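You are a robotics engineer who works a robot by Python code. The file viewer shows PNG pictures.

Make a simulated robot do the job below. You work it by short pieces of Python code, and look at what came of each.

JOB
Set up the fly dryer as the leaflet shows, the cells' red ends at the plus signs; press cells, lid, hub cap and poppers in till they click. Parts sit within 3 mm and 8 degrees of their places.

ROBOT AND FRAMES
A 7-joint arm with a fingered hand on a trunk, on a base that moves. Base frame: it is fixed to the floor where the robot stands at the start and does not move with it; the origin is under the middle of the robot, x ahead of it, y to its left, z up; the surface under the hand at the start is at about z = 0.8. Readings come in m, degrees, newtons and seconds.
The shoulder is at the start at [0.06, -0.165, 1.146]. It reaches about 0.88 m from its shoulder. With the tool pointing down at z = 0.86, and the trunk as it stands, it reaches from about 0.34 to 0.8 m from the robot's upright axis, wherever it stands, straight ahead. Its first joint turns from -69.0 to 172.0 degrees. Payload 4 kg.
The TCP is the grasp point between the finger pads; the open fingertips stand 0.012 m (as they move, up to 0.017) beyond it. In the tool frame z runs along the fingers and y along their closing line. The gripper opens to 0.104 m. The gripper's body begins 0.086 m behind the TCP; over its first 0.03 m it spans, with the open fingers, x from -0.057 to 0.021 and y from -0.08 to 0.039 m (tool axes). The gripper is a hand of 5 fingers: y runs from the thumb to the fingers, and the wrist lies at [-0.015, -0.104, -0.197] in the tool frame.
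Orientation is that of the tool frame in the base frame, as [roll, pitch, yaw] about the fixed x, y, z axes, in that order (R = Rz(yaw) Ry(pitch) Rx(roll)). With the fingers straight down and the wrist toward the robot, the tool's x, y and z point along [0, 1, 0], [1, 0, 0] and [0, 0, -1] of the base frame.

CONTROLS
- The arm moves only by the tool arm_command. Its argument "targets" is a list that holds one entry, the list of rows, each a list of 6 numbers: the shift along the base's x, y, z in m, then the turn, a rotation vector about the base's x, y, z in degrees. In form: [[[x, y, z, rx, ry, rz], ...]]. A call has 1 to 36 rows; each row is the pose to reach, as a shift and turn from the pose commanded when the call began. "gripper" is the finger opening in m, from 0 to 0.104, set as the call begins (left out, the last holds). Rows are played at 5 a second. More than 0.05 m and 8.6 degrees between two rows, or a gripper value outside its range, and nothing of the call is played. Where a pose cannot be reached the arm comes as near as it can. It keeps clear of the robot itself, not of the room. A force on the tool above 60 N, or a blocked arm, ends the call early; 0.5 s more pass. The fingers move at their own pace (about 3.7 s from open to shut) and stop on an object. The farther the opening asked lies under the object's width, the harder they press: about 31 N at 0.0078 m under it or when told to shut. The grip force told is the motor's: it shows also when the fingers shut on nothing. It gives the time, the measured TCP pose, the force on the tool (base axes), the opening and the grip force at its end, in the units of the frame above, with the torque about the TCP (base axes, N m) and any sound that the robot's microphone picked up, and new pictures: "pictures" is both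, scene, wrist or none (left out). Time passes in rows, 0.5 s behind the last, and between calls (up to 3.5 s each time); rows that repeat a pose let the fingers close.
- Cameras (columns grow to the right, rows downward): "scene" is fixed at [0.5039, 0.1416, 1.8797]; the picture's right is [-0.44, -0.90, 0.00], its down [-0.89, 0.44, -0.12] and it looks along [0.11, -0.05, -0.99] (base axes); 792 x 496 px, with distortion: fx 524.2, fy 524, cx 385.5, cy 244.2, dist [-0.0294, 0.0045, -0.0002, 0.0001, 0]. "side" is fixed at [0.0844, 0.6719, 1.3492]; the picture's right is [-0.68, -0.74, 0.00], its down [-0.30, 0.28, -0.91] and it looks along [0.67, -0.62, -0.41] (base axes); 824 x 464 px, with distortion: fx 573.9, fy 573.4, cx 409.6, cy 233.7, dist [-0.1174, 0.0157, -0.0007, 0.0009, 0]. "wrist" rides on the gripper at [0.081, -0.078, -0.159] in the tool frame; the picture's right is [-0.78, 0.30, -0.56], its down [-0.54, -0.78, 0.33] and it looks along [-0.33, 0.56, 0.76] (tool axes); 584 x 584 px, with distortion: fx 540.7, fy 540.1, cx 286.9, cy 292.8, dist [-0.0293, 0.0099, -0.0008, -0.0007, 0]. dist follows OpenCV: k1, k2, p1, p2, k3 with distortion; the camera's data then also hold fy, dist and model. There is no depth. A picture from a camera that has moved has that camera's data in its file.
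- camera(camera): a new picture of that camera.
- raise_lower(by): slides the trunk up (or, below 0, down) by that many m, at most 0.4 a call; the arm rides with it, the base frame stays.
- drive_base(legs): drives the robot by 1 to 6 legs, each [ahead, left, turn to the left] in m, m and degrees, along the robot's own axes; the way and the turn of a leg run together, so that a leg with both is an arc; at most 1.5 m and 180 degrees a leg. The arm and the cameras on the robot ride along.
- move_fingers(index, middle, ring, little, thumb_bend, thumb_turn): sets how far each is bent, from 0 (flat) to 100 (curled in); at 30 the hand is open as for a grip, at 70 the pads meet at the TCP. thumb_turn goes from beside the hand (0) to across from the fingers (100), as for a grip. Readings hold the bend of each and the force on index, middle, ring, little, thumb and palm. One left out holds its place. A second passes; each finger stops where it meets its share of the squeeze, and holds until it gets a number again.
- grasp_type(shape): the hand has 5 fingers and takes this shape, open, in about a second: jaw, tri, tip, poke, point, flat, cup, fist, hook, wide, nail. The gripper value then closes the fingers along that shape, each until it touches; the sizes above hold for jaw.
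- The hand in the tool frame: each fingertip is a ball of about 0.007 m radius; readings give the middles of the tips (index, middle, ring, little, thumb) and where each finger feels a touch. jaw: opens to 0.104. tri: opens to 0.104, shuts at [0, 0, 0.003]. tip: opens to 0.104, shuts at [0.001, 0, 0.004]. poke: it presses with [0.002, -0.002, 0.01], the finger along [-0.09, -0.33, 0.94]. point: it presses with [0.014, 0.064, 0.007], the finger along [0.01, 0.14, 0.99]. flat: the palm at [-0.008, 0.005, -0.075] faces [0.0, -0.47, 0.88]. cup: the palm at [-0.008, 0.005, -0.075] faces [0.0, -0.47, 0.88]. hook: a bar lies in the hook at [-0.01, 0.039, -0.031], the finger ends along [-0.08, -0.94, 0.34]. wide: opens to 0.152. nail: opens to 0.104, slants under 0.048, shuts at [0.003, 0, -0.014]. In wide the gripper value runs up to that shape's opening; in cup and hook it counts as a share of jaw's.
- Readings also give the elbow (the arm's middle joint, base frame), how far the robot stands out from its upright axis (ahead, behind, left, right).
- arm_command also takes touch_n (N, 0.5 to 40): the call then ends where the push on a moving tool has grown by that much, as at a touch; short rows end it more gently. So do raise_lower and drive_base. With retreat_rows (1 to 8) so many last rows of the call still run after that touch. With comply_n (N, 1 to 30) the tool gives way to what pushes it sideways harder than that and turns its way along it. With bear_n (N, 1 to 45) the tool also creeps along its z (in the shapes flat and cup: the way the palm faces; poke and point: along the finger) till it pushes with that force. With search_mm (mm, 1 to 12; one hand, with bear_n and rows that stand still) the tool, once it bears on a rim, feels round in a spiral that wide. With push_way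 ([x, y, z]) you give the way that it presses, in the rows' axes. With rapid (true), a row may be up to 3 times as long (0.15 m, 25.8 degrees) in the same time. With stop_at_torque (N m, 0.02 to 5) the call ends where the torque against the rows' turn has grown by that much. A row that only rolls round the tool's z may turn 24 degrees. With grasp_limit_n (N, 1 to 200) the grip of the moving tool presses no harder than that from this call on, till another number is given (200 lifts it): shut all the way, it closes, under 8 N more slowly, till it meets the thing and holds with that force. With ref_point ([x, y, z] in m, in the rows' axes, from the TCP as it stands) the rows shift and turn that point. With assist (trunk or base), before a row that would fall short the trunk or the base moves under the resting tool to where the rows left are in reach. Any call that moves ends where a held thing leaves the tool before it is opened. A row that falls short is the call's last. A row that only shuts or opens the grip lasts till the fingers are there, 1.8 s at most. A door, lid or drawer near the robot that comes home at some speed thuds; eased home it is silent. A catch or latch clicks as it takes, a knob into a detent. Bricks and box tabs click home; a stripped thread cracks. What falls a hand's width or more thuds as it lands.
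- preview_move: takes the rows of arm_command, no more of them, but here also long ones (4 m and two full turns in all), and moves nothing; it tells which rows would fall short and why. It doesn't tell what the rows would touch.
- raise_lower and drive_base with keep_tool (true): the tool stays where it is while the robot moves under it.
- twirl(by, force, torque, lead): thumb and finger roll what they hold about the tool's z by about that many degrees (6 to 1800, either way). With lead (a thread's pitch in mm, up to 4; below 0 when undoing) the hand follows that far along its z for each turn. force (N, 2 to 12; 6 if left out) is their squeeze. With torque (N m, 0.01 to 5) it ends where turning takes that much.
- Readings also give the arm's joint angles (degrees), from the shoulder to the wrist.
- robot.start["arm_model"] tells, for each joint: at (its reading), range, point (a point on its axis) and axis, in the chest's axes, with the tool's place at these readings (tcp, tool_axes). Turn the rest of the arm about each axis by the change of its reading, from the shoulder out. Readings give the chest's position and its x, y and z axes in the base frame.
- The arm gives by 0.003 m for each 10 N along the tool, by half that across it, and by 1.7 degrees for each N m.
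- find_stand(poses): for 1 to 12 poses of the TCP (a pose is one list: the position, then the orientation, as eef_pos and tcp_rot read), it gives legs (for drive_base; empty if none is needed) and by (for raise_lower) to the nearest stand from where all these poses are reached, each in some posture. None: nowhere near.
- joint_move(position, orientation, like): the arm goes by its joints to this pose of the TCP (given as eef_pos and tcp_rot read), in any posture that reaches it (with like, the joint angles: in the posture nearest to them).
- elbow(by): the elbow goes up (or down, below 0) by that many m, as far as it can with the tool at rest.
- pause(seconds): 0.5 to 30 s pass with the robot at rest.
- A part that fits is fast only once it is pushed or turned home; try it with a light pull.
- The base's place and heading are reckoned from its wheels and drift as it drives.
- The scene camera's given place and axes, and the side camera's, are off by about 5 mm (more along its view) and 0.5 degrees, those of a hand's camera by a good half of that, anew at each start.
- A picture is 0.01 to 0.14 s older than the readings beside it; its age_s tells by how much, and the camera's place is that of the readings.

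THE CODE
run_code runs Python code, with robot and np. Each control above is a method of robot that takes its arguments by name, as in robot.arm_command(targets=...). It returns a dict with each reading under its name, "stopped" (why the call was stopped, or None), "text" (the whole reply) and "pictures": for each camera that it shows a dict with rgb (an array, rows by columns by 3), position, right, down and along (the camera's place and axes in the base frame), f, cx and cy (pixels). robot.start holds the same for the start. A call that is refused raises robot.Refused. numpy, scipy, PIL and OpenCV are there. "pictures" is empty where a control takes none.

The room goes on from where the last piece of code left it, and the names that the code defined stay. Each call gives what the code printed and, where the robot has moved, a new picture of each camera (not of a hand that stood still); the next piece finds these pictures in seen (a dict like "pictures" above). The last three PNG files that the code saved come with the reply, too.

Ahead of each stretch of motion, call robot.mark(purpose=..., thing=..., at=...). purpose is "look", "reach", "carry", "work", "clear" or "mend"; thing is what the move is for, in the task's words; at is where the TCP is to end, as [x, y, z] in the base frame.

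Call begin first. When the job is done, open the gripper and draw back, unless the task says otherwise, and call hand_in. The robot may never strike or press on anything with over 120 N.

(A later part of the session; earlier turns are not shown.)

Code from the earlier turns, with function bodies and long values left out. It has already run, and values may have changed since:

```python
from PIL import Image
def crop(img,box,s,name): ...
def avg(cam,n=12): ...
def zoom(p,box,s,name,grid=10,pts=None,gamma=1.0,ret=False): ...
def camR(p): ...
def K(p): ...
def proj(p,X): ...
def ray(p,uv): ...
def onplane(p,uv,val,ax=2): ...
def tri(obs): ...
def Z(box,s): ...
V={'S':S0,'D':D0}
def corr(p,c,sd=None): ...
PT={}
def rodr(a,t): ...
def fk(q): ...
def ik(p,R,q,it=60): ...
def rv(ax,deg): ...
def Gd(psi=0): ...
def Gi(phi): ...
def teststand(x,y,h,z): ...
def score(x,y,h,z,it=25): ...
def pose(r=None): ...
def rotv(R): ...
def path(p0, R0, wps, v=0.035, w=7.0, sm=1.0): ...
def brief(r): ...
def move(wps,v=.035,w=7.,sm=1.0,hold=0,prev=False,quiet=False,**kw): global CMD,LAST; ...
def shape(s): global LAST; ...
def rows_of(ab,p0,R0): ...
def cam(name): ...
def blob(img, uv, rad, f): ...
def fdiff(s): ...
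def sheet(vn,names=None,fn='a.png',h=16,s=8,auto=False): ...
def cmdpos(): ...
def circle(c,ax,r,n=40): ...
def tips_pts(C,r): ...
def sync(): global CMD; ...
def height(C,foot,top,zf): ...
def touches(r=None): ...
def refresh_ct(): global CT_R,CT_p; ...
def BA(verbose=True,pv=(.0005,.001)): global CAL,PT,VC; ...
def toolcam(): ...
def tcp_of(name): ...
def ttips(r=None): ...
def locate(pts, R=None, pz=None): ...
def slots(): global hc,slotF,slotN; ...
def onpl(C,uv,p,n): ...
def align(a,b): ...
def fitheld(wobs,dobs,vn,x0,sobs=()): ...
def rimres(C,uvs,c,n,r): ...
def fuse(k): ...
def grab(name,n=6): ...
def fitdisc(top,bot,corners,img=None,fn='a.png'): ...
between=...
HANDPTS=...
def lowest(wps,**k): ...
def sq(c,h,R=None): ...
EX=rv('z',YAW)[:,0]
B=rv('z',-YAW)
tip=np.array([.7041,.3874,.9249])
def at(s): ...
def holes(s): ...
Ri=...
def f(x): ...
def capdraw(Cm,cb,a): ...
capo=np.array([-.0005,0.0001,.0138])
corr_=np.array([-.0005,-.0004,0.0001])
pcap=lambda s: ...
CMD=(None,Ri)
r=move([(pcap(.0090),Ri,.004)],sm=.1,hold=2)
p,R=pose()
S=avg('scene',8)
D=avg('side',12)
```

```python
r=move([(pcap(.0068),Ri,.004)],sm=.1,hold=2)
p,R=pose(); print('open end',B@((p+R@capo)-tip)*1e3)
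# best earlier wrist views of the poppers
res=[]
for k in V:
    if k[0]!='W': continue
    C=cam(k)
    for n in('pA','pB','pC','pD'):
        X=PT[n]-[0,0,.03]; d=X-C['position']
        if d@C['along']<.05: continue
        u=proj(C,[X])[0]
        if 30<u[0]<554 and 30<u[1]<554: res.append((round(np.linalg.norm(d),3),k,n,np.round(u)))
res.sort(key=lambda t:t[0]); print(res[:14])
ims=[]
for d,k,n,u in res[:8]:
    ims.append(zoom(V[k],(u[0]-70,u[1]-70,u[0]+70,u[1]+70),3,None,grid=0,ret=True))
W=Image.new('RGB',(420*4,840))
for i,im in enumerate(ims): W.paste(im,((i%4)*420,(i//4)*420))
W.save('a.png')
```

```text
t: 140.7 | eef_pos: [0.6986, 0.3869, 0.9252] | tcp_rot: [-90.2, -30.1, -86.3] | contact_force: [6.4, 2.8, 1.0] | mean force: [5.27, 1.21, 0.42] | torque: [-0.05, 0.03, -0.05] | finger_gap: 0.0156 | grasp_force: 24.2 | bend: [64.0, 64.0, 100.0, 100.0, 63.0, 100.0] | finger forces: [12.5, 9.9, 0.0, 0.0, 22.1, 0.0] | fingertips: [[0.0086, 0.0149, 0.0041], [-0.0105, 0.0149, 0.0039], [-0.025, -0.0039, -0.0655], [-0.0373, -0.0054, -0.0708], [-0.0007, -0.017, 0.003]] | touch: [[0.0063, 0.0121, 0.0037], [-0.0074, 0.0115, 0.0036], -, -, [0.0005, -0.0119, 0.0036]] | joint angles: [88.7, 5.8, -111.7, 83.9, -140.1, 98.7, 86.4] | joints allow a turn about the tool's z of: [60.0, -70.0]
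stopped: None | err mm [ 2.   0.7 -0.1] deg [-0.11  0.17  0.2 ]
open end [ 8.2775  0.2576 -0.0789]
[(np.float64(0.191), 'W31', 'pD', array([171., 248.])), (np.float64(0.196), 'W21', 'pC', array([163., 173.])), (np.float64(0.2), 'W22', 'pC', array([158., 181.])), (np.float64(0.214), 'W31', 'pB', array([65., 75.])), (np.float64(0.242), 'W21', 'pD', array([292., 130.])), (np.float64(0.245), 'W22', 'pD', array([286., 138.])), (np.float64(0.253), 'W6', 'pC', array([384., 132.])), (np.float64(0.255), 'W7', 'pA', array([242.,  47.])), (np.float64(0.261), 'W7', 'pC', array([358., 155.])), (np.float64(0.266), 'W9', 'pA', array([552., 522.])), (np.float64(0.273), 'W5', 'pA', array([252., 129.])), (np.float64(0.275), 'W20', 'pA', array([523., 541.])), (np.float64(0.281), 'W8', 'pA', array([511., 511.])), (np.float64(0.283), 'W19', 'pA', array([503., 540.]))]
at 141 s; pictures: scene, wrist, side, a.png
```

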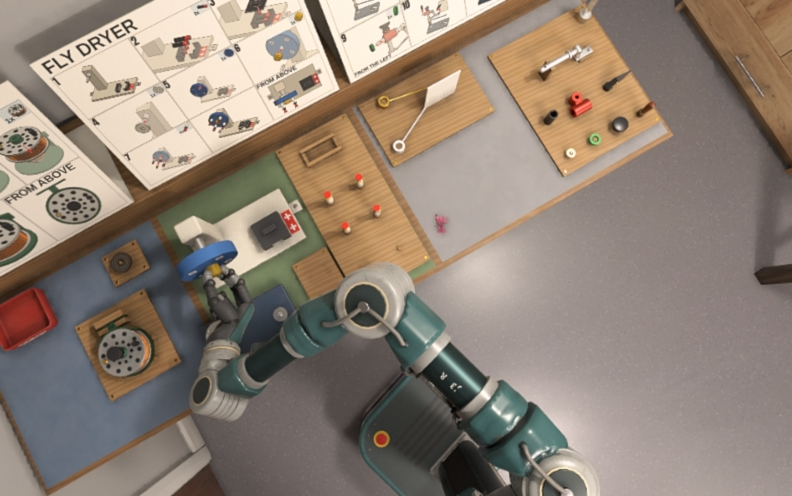

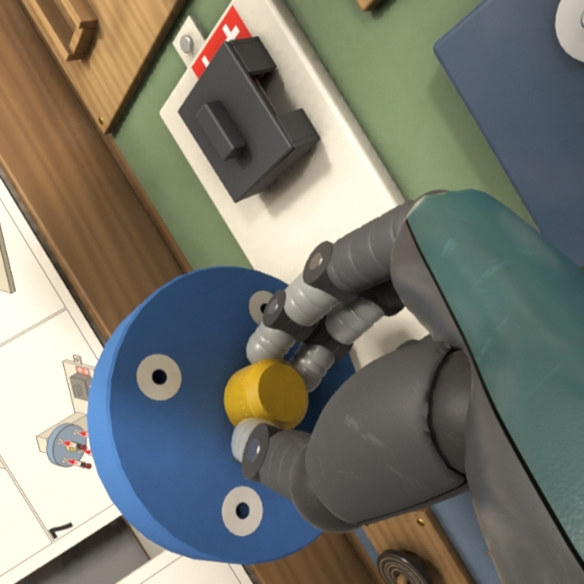

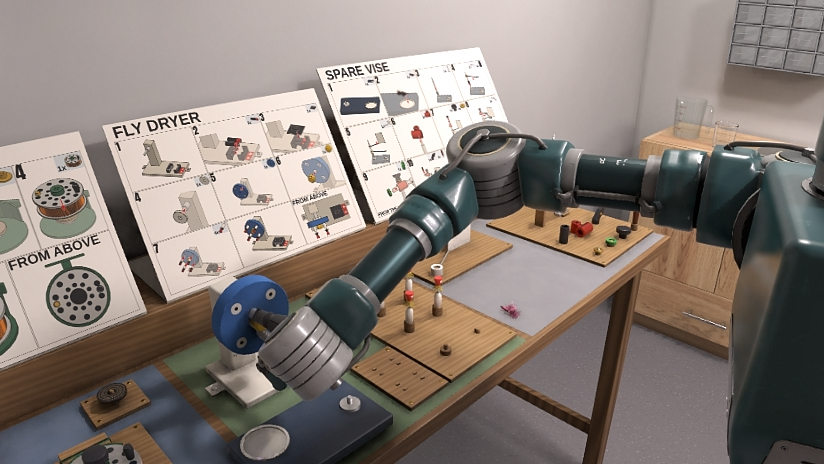

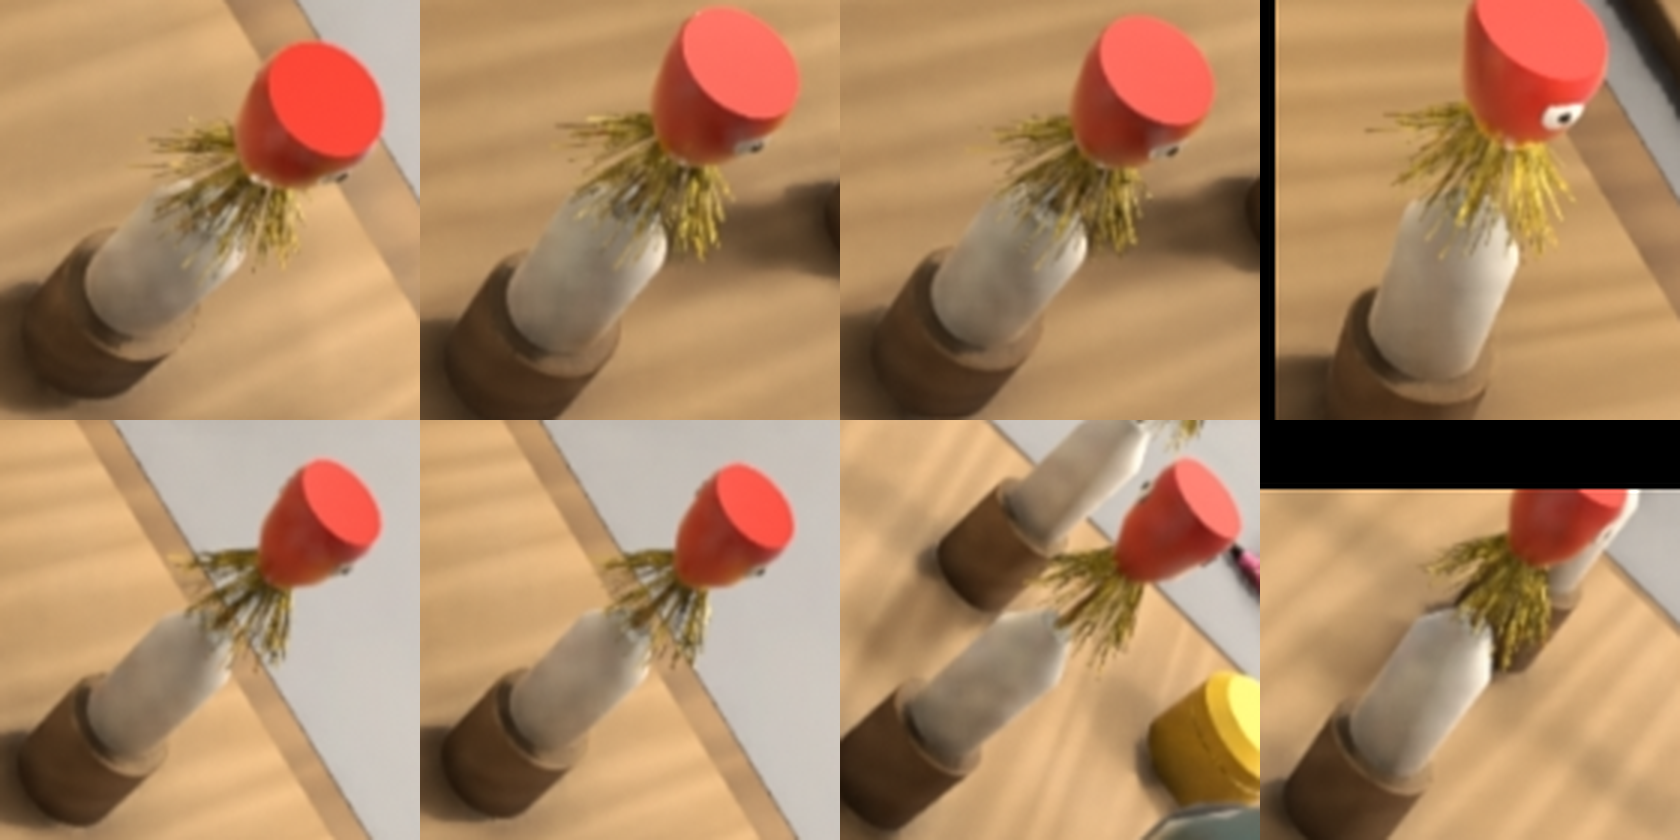

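```python
for k in V:
    r=V[k].get('r')
    if r: print(k,r.get('shape'),r['finger_gap'],r['grasp_force'],np.round(np.array(r['fingertips'])[[0,1,4]]*1e3,1).tolist())
print(np.round(B@Gi(60)@Gd(-60).T@B.T,2))
W=avg('wrist',10)
zoom(W,(30,405,110,485),11,'a.png',grid=0)
zoom(D,(170,185,360,290),6,'b.png',grid=0)
zoom(S,(140,60,330,180),6,'c.png',grid=0)
```

```text
W0 jaw 0.1039 0.0 [[5.7, 58.4, 2.4], [-10.8, 59.9, 4.6], [-0.8, -58.8, 1.7]]
W1 jaw 0.1039 0.1 [[5.7, 58.4, 2.4], [-10.8, 59.9, 4.6], [-0.8, -58.8, 1.7]]
W2 tip 0.0314 0.0 [[-0.2, 24.2, 3.5], [-8.7, -3.4, -47.8], [0.2, -25.1, 3.3]]
W3 tip 0.0314 0.0 [[-0.2, 24.2, 3.5], [-8.7, -3.4, -47.8], [0.2, -25.1, 3.3]]
W4 tip 0.0056 18.3 [[1.0, 9.8, 3.9], [-8.0, -3.3, -56.3], [0.0, -11.7, 2.6]]
W5 tip 0.0 8.6 [[0.9, 7.1, 5.2], [-9.2, -4.2, -49.0], [-1.0, -6.6, 2.7]]
W6 tip 0.0239 0.1 [[-0.1, 18.7, 4.3], [-9.2, -4.2, -47.1], [0.4, -19.9, 2.1]]
W7 tip 0.0088 8.1 [[1.7, 10.6, 3.5], [-9.3, -2.3, -58.2], [-0.4, -13.4, 2.2]]
W8 tip 0.0079 7.7 [[1.7, 11.6, 4.2], [-9.3, -2.3, -58.2], [-0.5, -11.6, 2.4]]
W9 tip 0.008 7.7 [[1.7, 11.6, 4.2], [-9.3, -2.3, -58.2], [-0.5, -11.6, 2.4]]
W10 tip 0.0085 7.6 [[1.7, 11.6, 4.2], [-9.3, -2.3, -58.2], [-1.4, -12.6, 2.7]]
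W11 tip 0.0072 20.4 [[2.6, 11.2, 3.6], [-7.7, -0.9, -59.5], [-0.4, -11.5, 3.2]]
W12 tip 0.0243 0.0 [[1.4, 18.2, 3.8], [-8.2, -3.6, -46.3], [0.5, -19.0, 3.4]]
W13 tip 0.0096 7.6 [[0.7, 11.7, 4.2], [-8.1, -2.3, -59.1], [-0.3, -11.8, 2.7]]
W14 tip 0.0085 8.7 [[0.7, 11.7, 4.2], [-8.1, -2.3, -59.1], [1.2, -12.0, 3.2]]
W15 tip 0.0087 18.2 [[0.7, 11.7, 4.2], [-8.1, -2.3, -59.1], [0.1, -11.1, 3.4]]
W16 tri 0.0997 0.0 [[7.5, 58.7, 3.4], [-8.9, 53.8, 4.0], [-0.4, -60.1, 2.1]]
W17 tri 0.0254 0.0 [[9.1, 19.7, 3.7], [-9.7, 20.3, 3.3], [-0.3, -20.6, 2.6]]
W18 tri 0.0082 14.0 [[9.4, 12.9, 4.0], [-9.1, 12.9, 3.3], [-1.0, -9.1, 2.9]]
W19 tri 0.0079 14.5 [[9.4, 12.9, 4.0], [-7.8, 13.0, 2.6], [-0.6, -8.6, 2.8]]
W20 tri 0.0073 13.7 [[8.3, 11.8, 4.3], [-8.3, 13.0, 2.9], [-1.4, -8.0, 3.6]]
W21 tri 0.0644 0.0 [[9.1, 38.1, 4.3], [-8.1, 37.6, 3.0], [-0.4, -39.1, 3.2]]
W22 tri 0.037 12.1 [[8.5, 24.0, 4.0], [-8.7, 24.1, 2.3], [-1.1, -28.2, 3.1]]
W23 tri 0.0367 11.5 [[8.5, 24.0, 4.0], [-8.7, 24.1, 2.3], [0.2, -27.3, 3.5]]
W24 tri 0.0375 12.2 [[8.5, 24.0, 4.0], [-8.9, 25.1, 3.7], [1.1, -27.1, 3.2]]
W25 tri 0.0374 12.2 [[8.5, 24.0, 4.0], [-8.8, 24.4, 4.2], [0.9, -27.1, 2.5]]
W26 tri 0.0545 0.1 [[8.7, 33.9, 4.1], [-9.6, 33.4, 3.8], [0.0, -36.0, 3.0]]
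W27 tri 0.0159 17.9 [[8.0, 15.1, 4.4], [-8.9, 15.4, 4.4], [-0.1, -17.4, 2.9]]
W28 tri 0.0159 18.3 [[8.0, 15.1, 4.4], [-8.9, 15.4, 4.4], [-0.1, -17.4, 2.9]]
W29 tri 0.016 17.8 [[9.2, 15.0, 4.7], [-8.9, 15.4, 4.4], [-0.1, -17.4, 2.9]]
W30 tri 0.016 17.9 [[9.2, 15.0, 4.7], [-8.7, 14.8, 3.9], [0.9, -18.2, 3.2]]
W31 tri 0.0403 0.0 [[9.2, 28.3, 3.7], [-9.1, 28.0, 4.2], [1.1, -28.7, 2.9]]
W32 tri 0.017 14.1 [[8.2, 16.0, 4.0], [-9.2, 15.9, 4.0], [0.1, -17.7, 3.3]]
[[ 0.  0. -1.]
 [-1.  0. -0.]
 [ 0.  1.  0.]]
at 141 s; pictures: a.png, b.png, c.png
```

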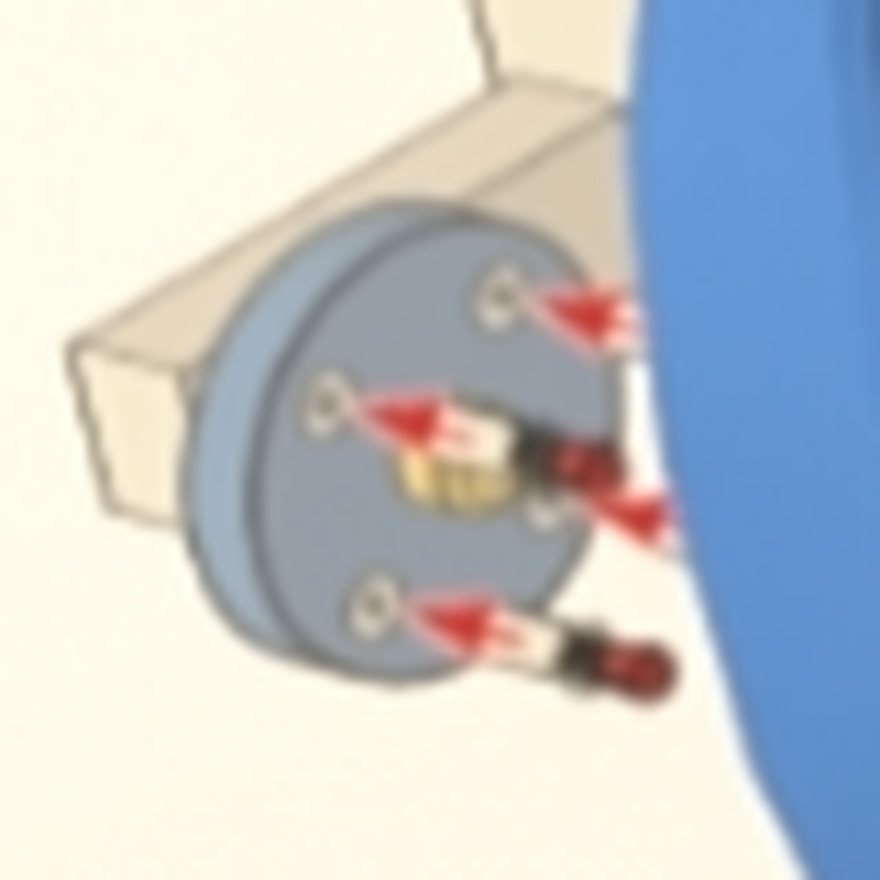

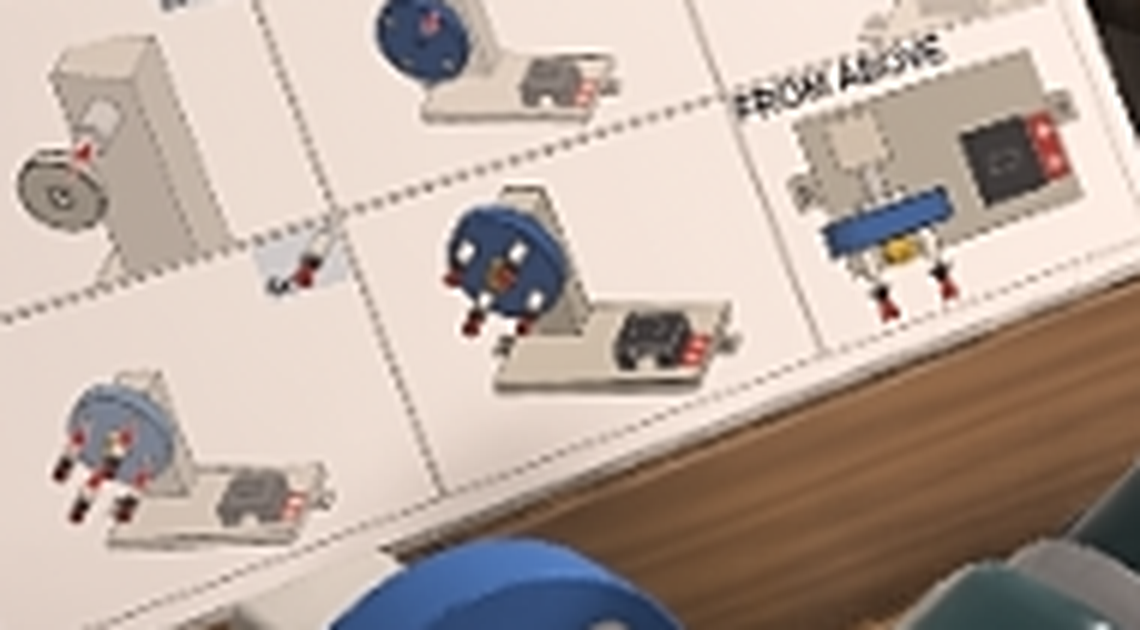

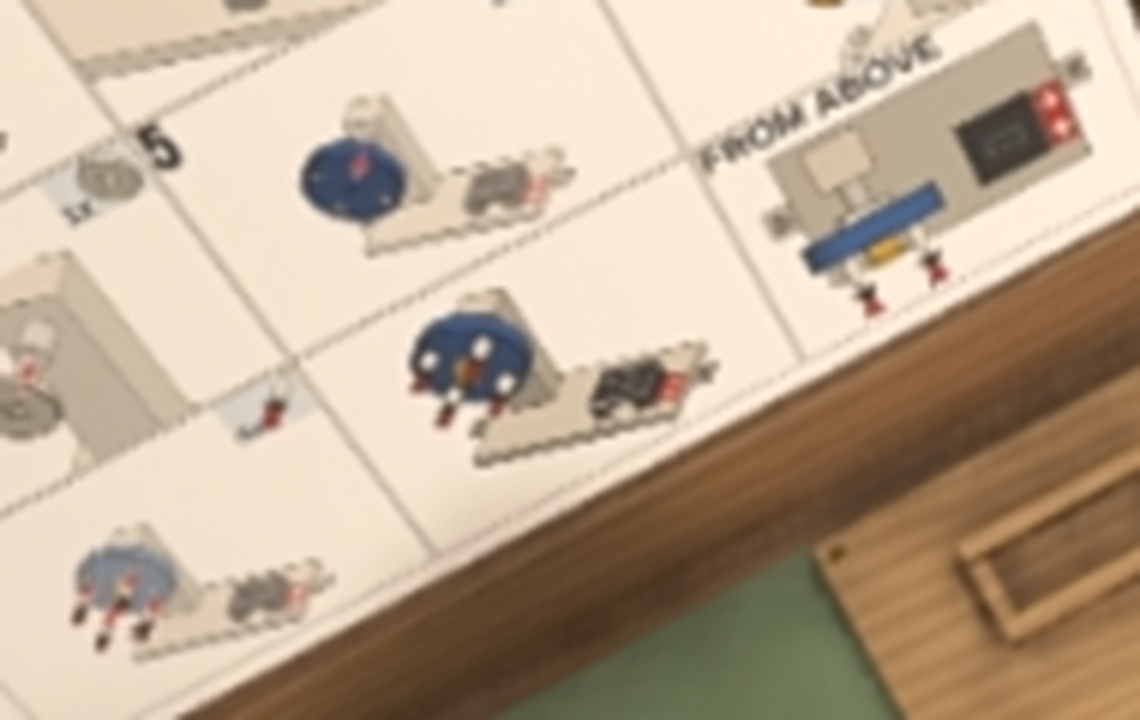

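```python
Rg=Gd(-60); P={k:PT['p'+k].copy() for k in 'ABCD'}
# popper profile from W31 (pD) and W21
def axis_pts(C,p,prof): return np.vstack([proj(C,circle([p[0],p[1],z],[0,0,1],r,24)) for z,r in prof])
prof=[(.8814,.007),(.851,.006),(.826,.006),(.808,.008),(.825,.008)]
ims=[]
for k,n in(('W31','D'),('W31','B'),('W21','C'),('W6','C')):
    C=cam(k); u=proj(C,[P[n]-[0,0,.035]])[0]
    ims.append(zoom(V[k],(u[0]-80,u[1]-85,u[0]+80,u[1]+75),5,None,grid=0,ret=True,pts=axis_pts(C,P[n],prof)))
Wd=Image.new('RGB',(1600,1600))
for i,im in enumerate(ims): Wd.paste(im,((i%2)*800,(i//2)*800))
Wd.save('a.png')
up=np.r_[P['C'][:2],.912]-Rg@[0,.002,0]
wps=[(CMD[0]-.045*EX,Ri,.02),(np.array([.63,.27,.935]),between(Rg,Ri,.5),.035),(up+[0,0,.015],Rg),(up,Rg,.015)]
lowest(wps); move(wps,prev=True)
print(HANDPTS)
```

```text
lowest z of wrist, cam, knuckles.. [1.0079 1.0334 0.853  0.8877 0.8617 1.0046 0.9656] max x [0.6104 0.7049 0.66   0.7272 0.6538 0.6529 0.5877]
23 rows; every row is in reach
fingertips at the last pose, as now bent (base frame): [[0.695, 0.129, 0.908], [0.68, 0.12, 0.908], [0.657, 0.127, 0.978], [0.647, 0.121, 0.983], [0.671, 0.152, 0.909]]
[[-0.015 -0.104 -0.197]
 [ 0.081 -0.078 -0.159]
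 [-0.058  0.05  -0.03 ]
 [ 0.02   0.055 -0.04 ]
 [-0.058  0.04  -0.09 ]
 [ 0.02  -0.08  -0.11 ]
 [-0.058 -0.08  -0.11 ]]
at 141 s; pictures: scene, wrist, side, a.png
```

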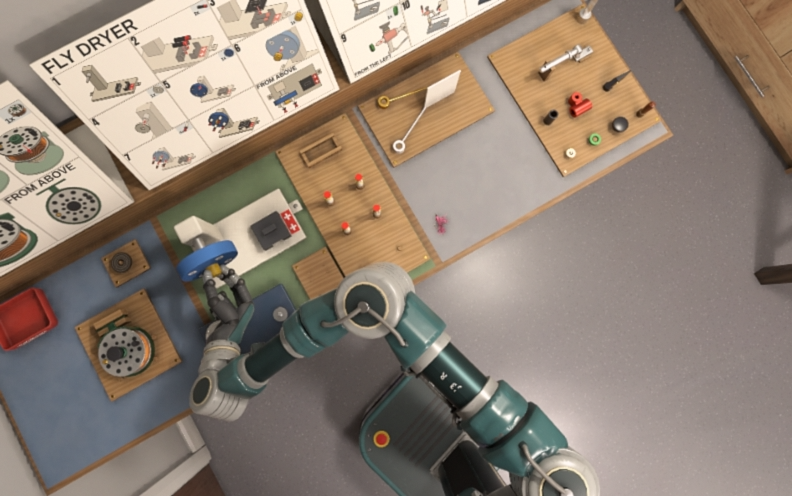

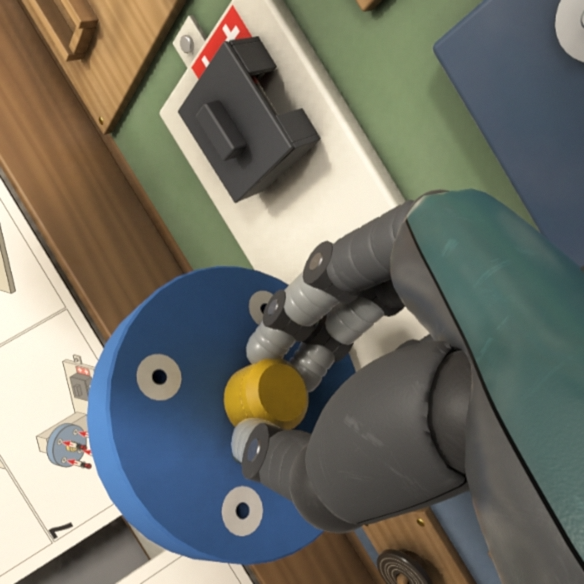

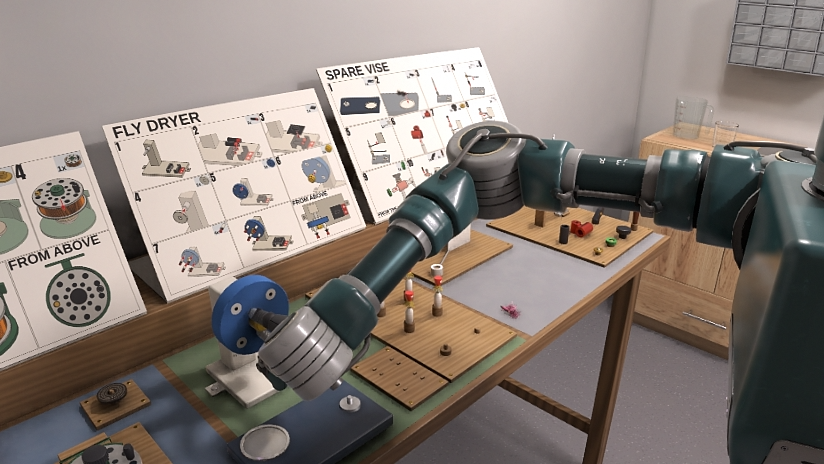

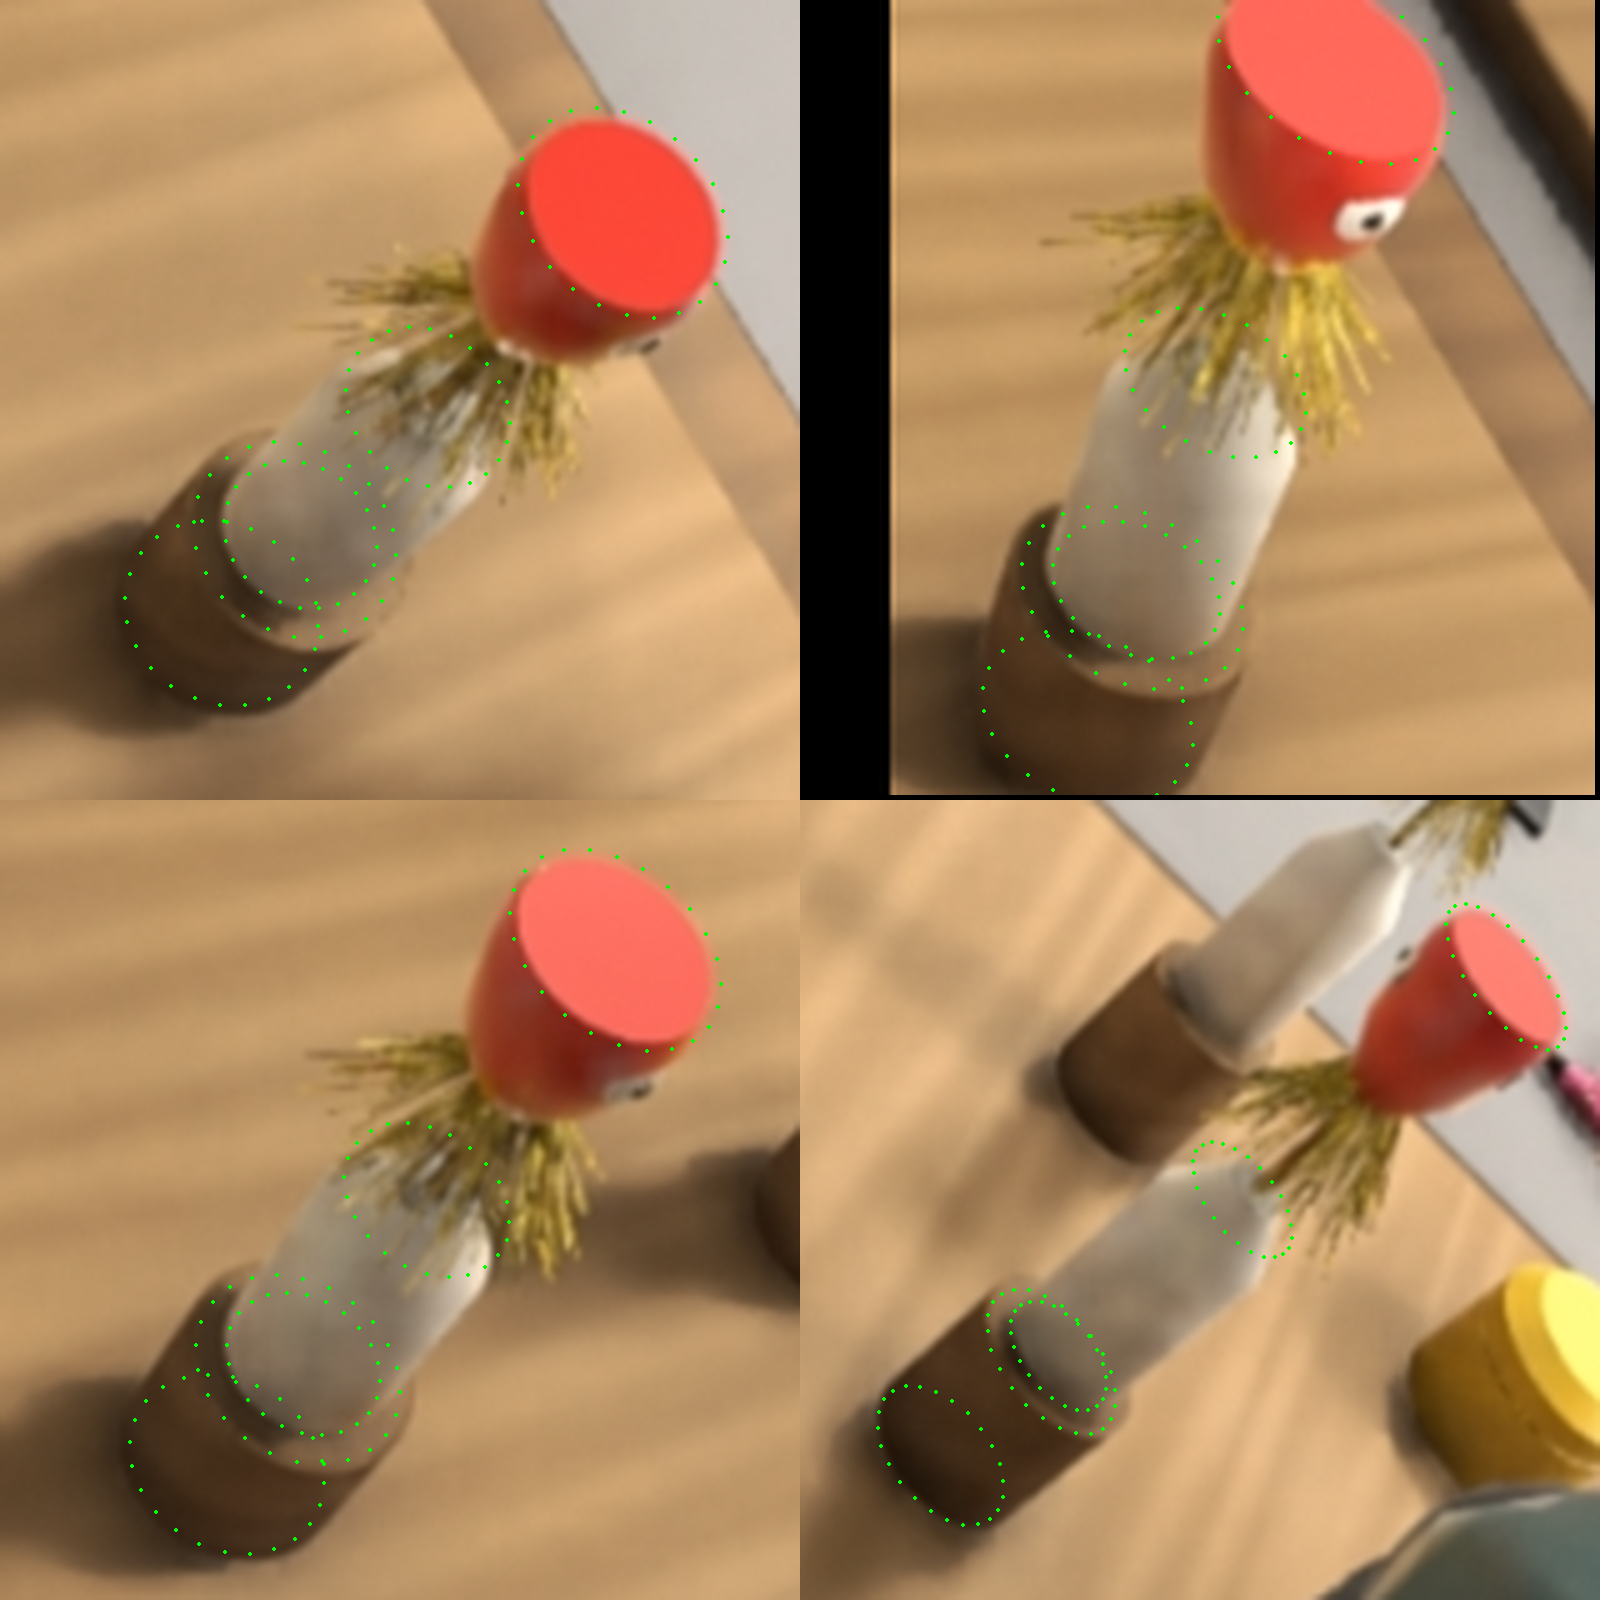

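```python
robot.mark(purpose='clear',thing='hub cap',at=(CMD[0]-.045*EX).tolist())
r=move([(CMD[0],None)],sm=.1,hold=1,gripper=0.032,quiet=True); print(r['finger_gap'],r['finger forces'])
po=np.array([-.0002,.0013,0]); ZG=.8445
gp=lambda n,z=ZG: np.r_[P[n][:2],z]-Rg@po
robot.mark(purpose='reach',thing='popper',at=gp('C').tolist())
wps=[(CMD[0]-.045*EX,Ri,.02),(np.array([.63,.27,.935]),between(Rg,Ri,.5),.035),(gp('C',.922),Rg),(gp('C',.902),Rg,.015)]
r=move(wps)
grab('W33'); C=cam('W33'); prof=[(.8814,.0065),(.8475,.0065),(.827,.0065),(.808,.0085)]
u=proj(C,[P['C']-[0,0,.03]])[0]
zoom(V['W33'],(u[0]-90,u[1]-100,u[0]+130,u[1]+90),5,'a.png',grid=0,pts=axis_pts(C,P['C'],prof)); print(u)
```

```text
stopped: None | err mm [ 2.5  1.2 -0. ] deg [ 0.09  0.09 -0.05]
0.0321 [0.0, 0.1, 0.0, 0.0, 0.0, 0.0]
t: 148.2 | eef_pos: [0.6812, 0.1367, 0.9021] | tcp_rot: [-179.9, 0.3, 33.6] | contact_force: [-0.1, 0.9, 0.2] | torque: [0.02, 0.0, 0.01] | finger_gap: 0.0321 | grasp_force: 0.0 | bend: [58.0, 57.0, 95.0, 96.0, 58.0, 100.0] | finger forces: [0.0, 0.0, 0.1, 0.1, 0.0, 0.0] | fingertips: [[0.0076, 0.0237, 0.0044], [-0.0085, 0.0246, 0.0045], [-0.0254, -0.0071, -0.0552], [-0.0376, -0.0081, -0.0616], [-0.0003, -0.0239, 0.003]] | joint angles: [109.0, 39.7, -123.9, 100.6, -105.6, 92.9, -44.2] | joints allow a turn about the tool's z of: [240.0, -100.0]
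stopped: None | err mm [0.4 0.1 0.1] deg [-0.08  0.31  0.2 ]
[210.8805 412.3053]
at 148 s; pictures: scene, wrist, side, a.png
```

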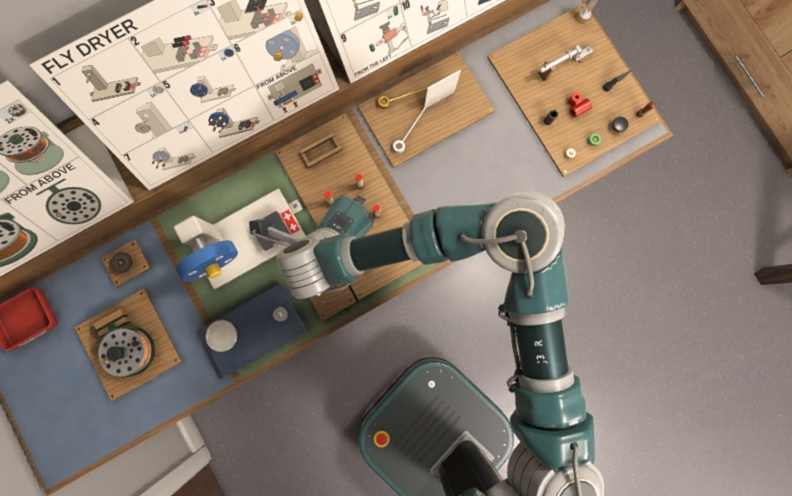

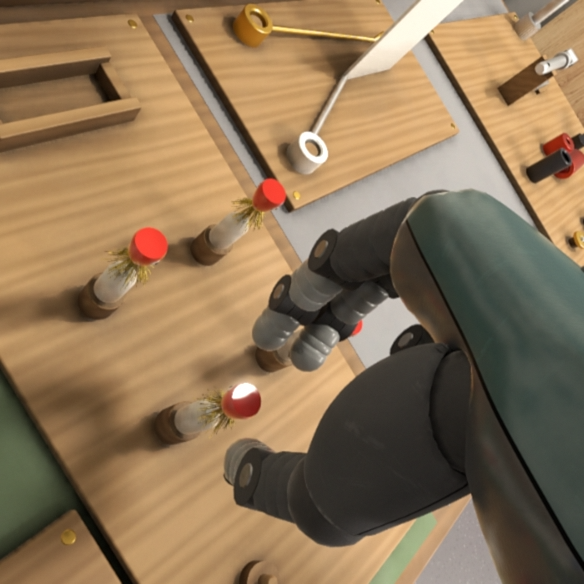

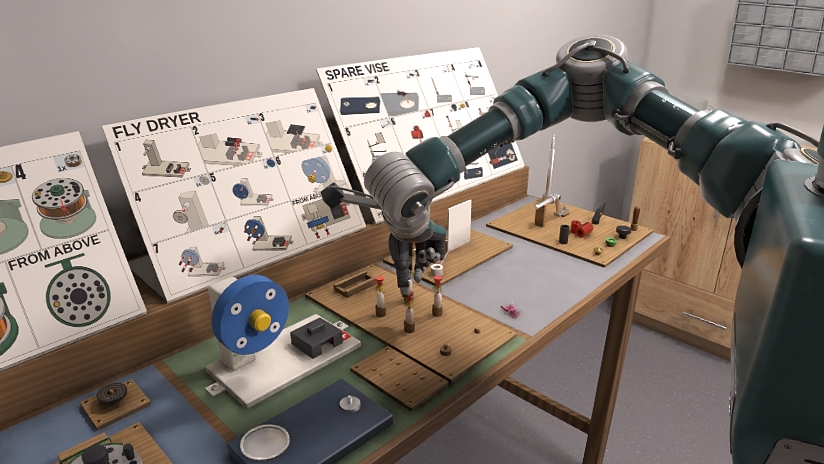

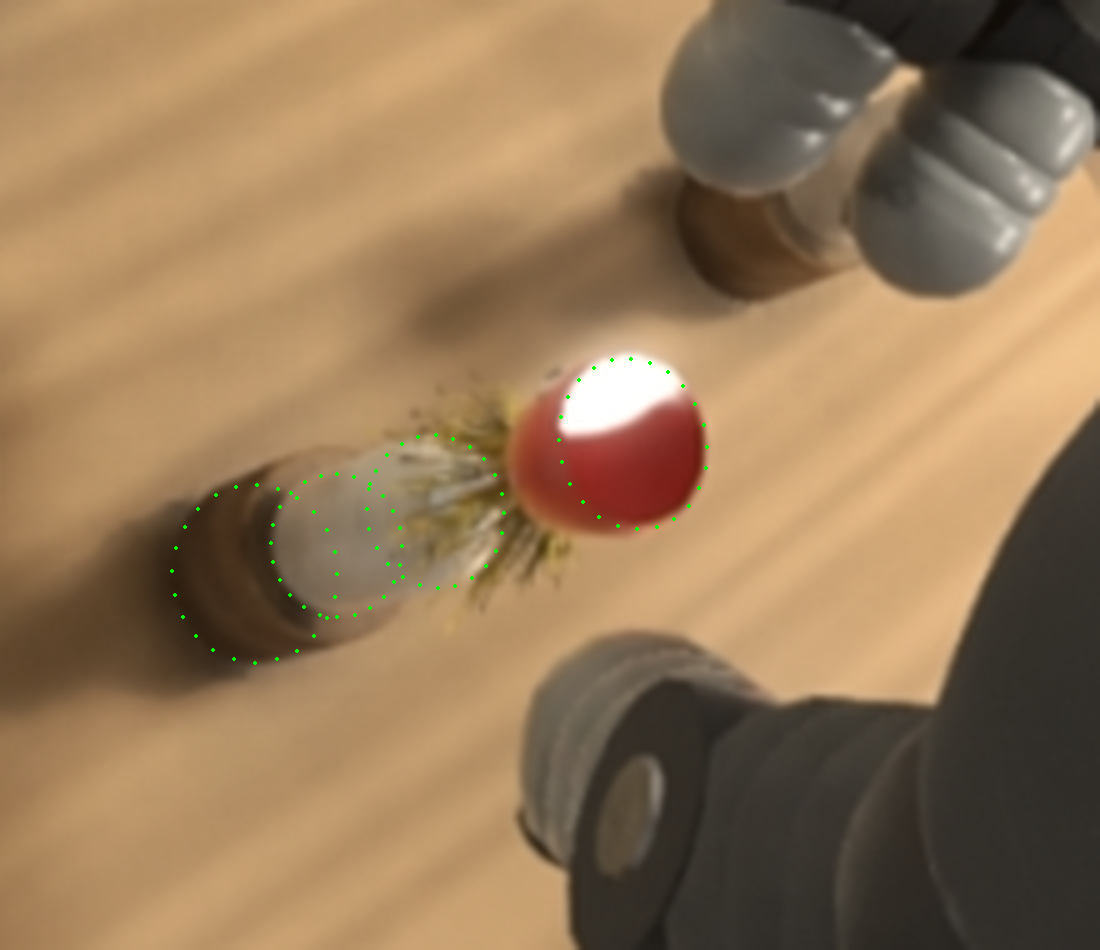

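```python
pt,Rt=tcp_of('W33'); print('axis in tool',Rt.T@(P['C']-pt),pt-CMD[0])
r=move([(gp('C'),Rg,.014)],sm=.8)
grab('W34'); C=cam('W34'); pt,Rt=tcp_of('W34'); print('axis in tool',Rt.T@(np.r_[P['C'][:2],.841]-pt))
zoom(V['W34'],(170,290,400,500),5,'a.png',grid=0,pts=np.vstack([axis_pts(C,P['C'],prof)]))
D=avg('side',8); zoom(D,(370,260,460,345),10,'b.png',grid=0,gamma=.7)
```

```text
axis in tool [-0.0004  0.0016  0.0202] [ 0.0001  0.0004 -0.0005]
t: 149.7 | eef_pos: [0.6803, 0.1364, 0.8458] | tcp_rot: [-179.9, 0.3, 33.6] | contact_force: [1.1, -0.2, -0.3] | torque: [0.02, -0.04, 0.03] | finger_gap: 0.0321 | grasp_force: 0.0 | bend: [58.0, 57.0, 95.0, 96.0, 58.0, 100.0] | finger forces: [0.0, 0.0, 0.0, 0.0, 0.0, 0.0] | fingertips: [[0.0076, 0.0237, 0.0044], [-0.0085, 0.0246, 0.0045], [-0.0254, -0.0071, -0.0552], [-0.0376, -0.0081, -0.0616], [-0.0003, -0.0239, 0.003]] | joint angles: [103.4, 37.8, -126.6, 98.5, -109.1, 88.0, -40.6] | joints allow a turn about the tool's z of: [240.0, -90.0]
stopped: None | err mm [-0.5 -0.2  1.3] deg [-0.08  0.31  0.2 ]
axis in tool [-0.0007  0.0016  0.0038]
at 150 s; pictures: scene, wrist, side, a.png, b.png
```

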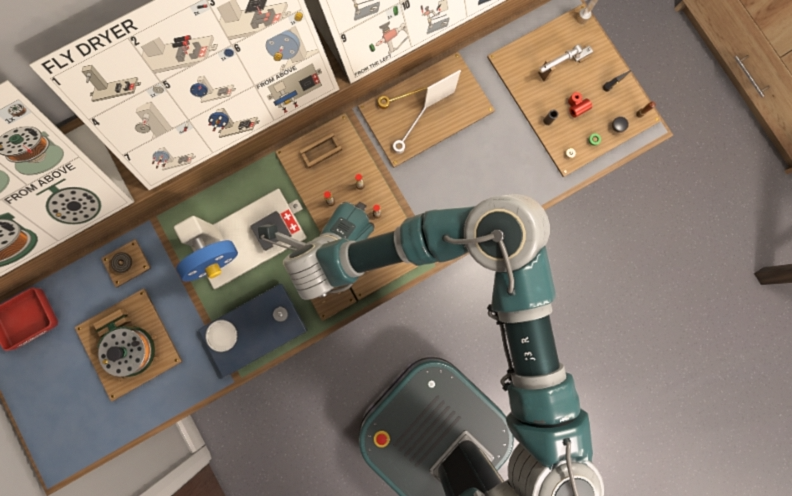

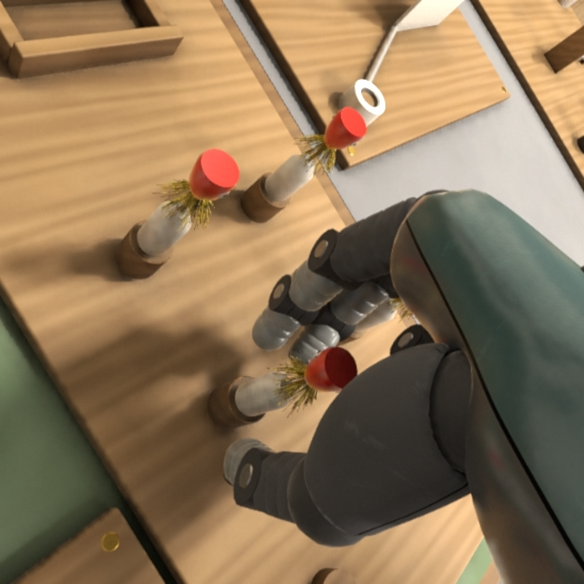

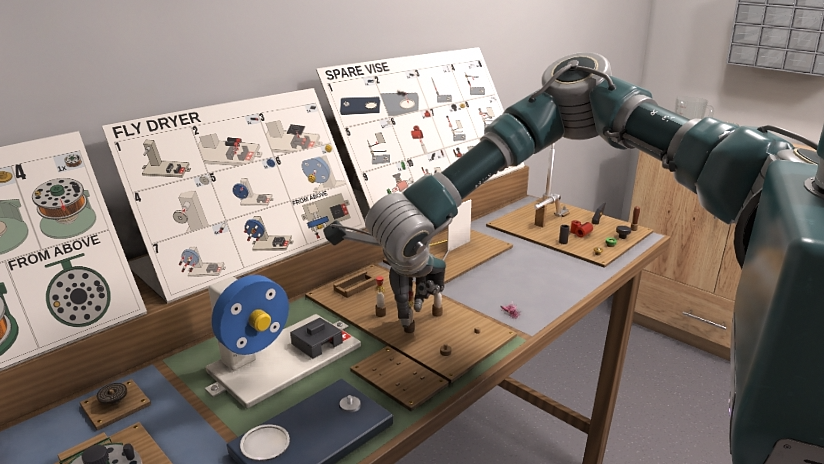

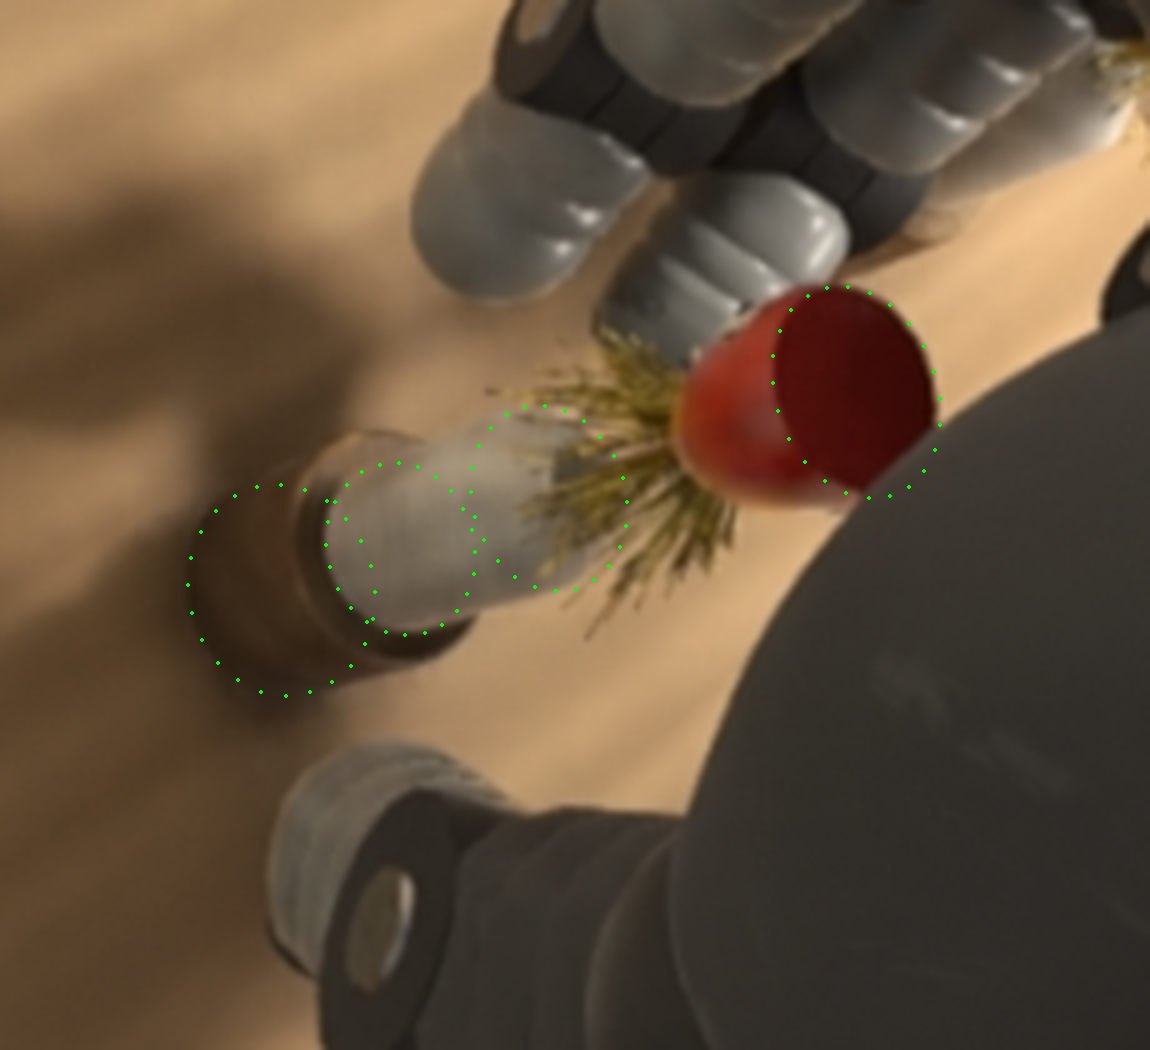

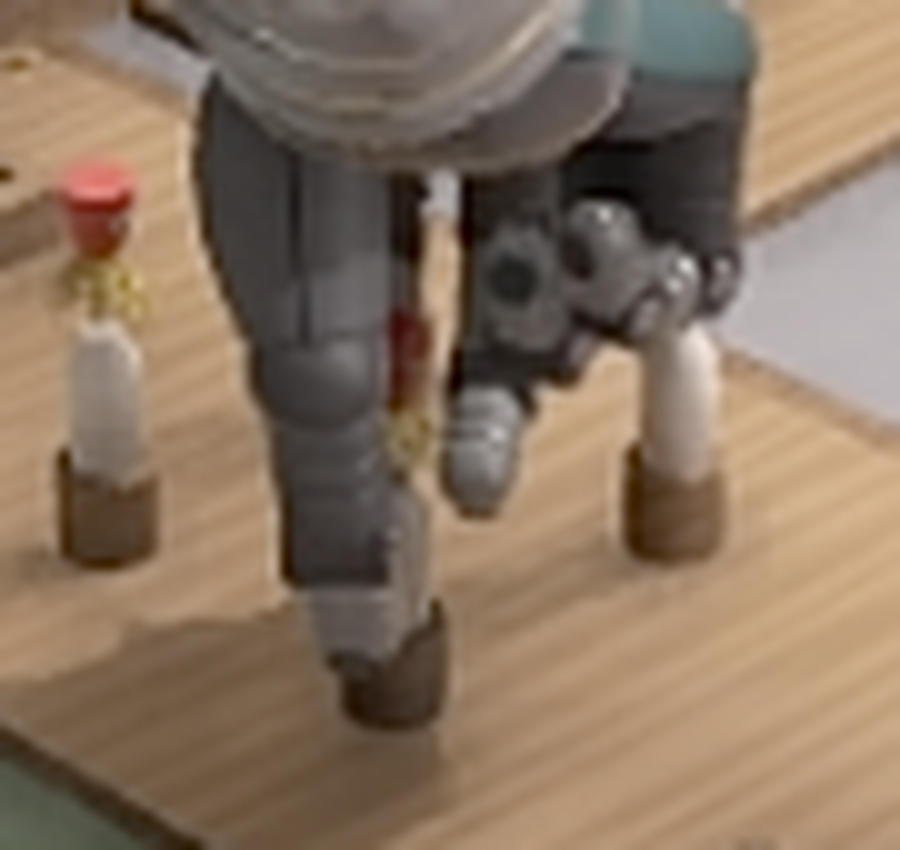

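```python
r=move([(CMD[0],None)],sm=.1,hold=2,gripper=0.0,grasp_limit_n=8)
grab('W35'); C=cam('W34')
zoom(V['W35'],(170,290,400,500),5,'a.png',grid=0,pts=np.vstack([axis_pts(C,P['C'],prof)]))
```

```text
t: 152.0 | eef_pos: [0.6805, 0.1364, 0.846] | tcp_rot: [-179.9, 0.3, 33.6] | contact_force: [1.0, -0.3, -0.5] | mean force: [0.1, 0.05, 0.05] | torque: [0.03, 0.04, 0.03] | finger_gap: 0.0045 | grasp_force: 7.0 | bend: [69.0, 68.0, 100.0, 100.0, 68.0, 100.0] | finger forces: [2.7, 2.8, 0.0, 0.0, 5.6, 0.0] | fingertips: [[0.0088, 0.0071, 0.0035], [-0.0092, 0.0098, 0.0039], [-0.024, -0.0066, -0.0638], [-0.0358, -0.0072, -0.0687], [-0.0002, -0.0101, 0.003]] | touch: [[0.0045, 0.0051, 0.0041], [-0.0061, 0.0061, 0.0027], -, -, [-0.0004, -0.0051, 0.0035]] | joint angles: [103.4, 37.9, -126.6, 98.5, -109.1, 88.0, -40.5] | joints allow a turn about the tool's z of: [240.0, -90.0]
stopped: None | err mm [-0.3 -0.2  1.5] deg [-0.08  0.31  0.2 ]
at 152 s; pictures: scene, wrist, side, a.png
```

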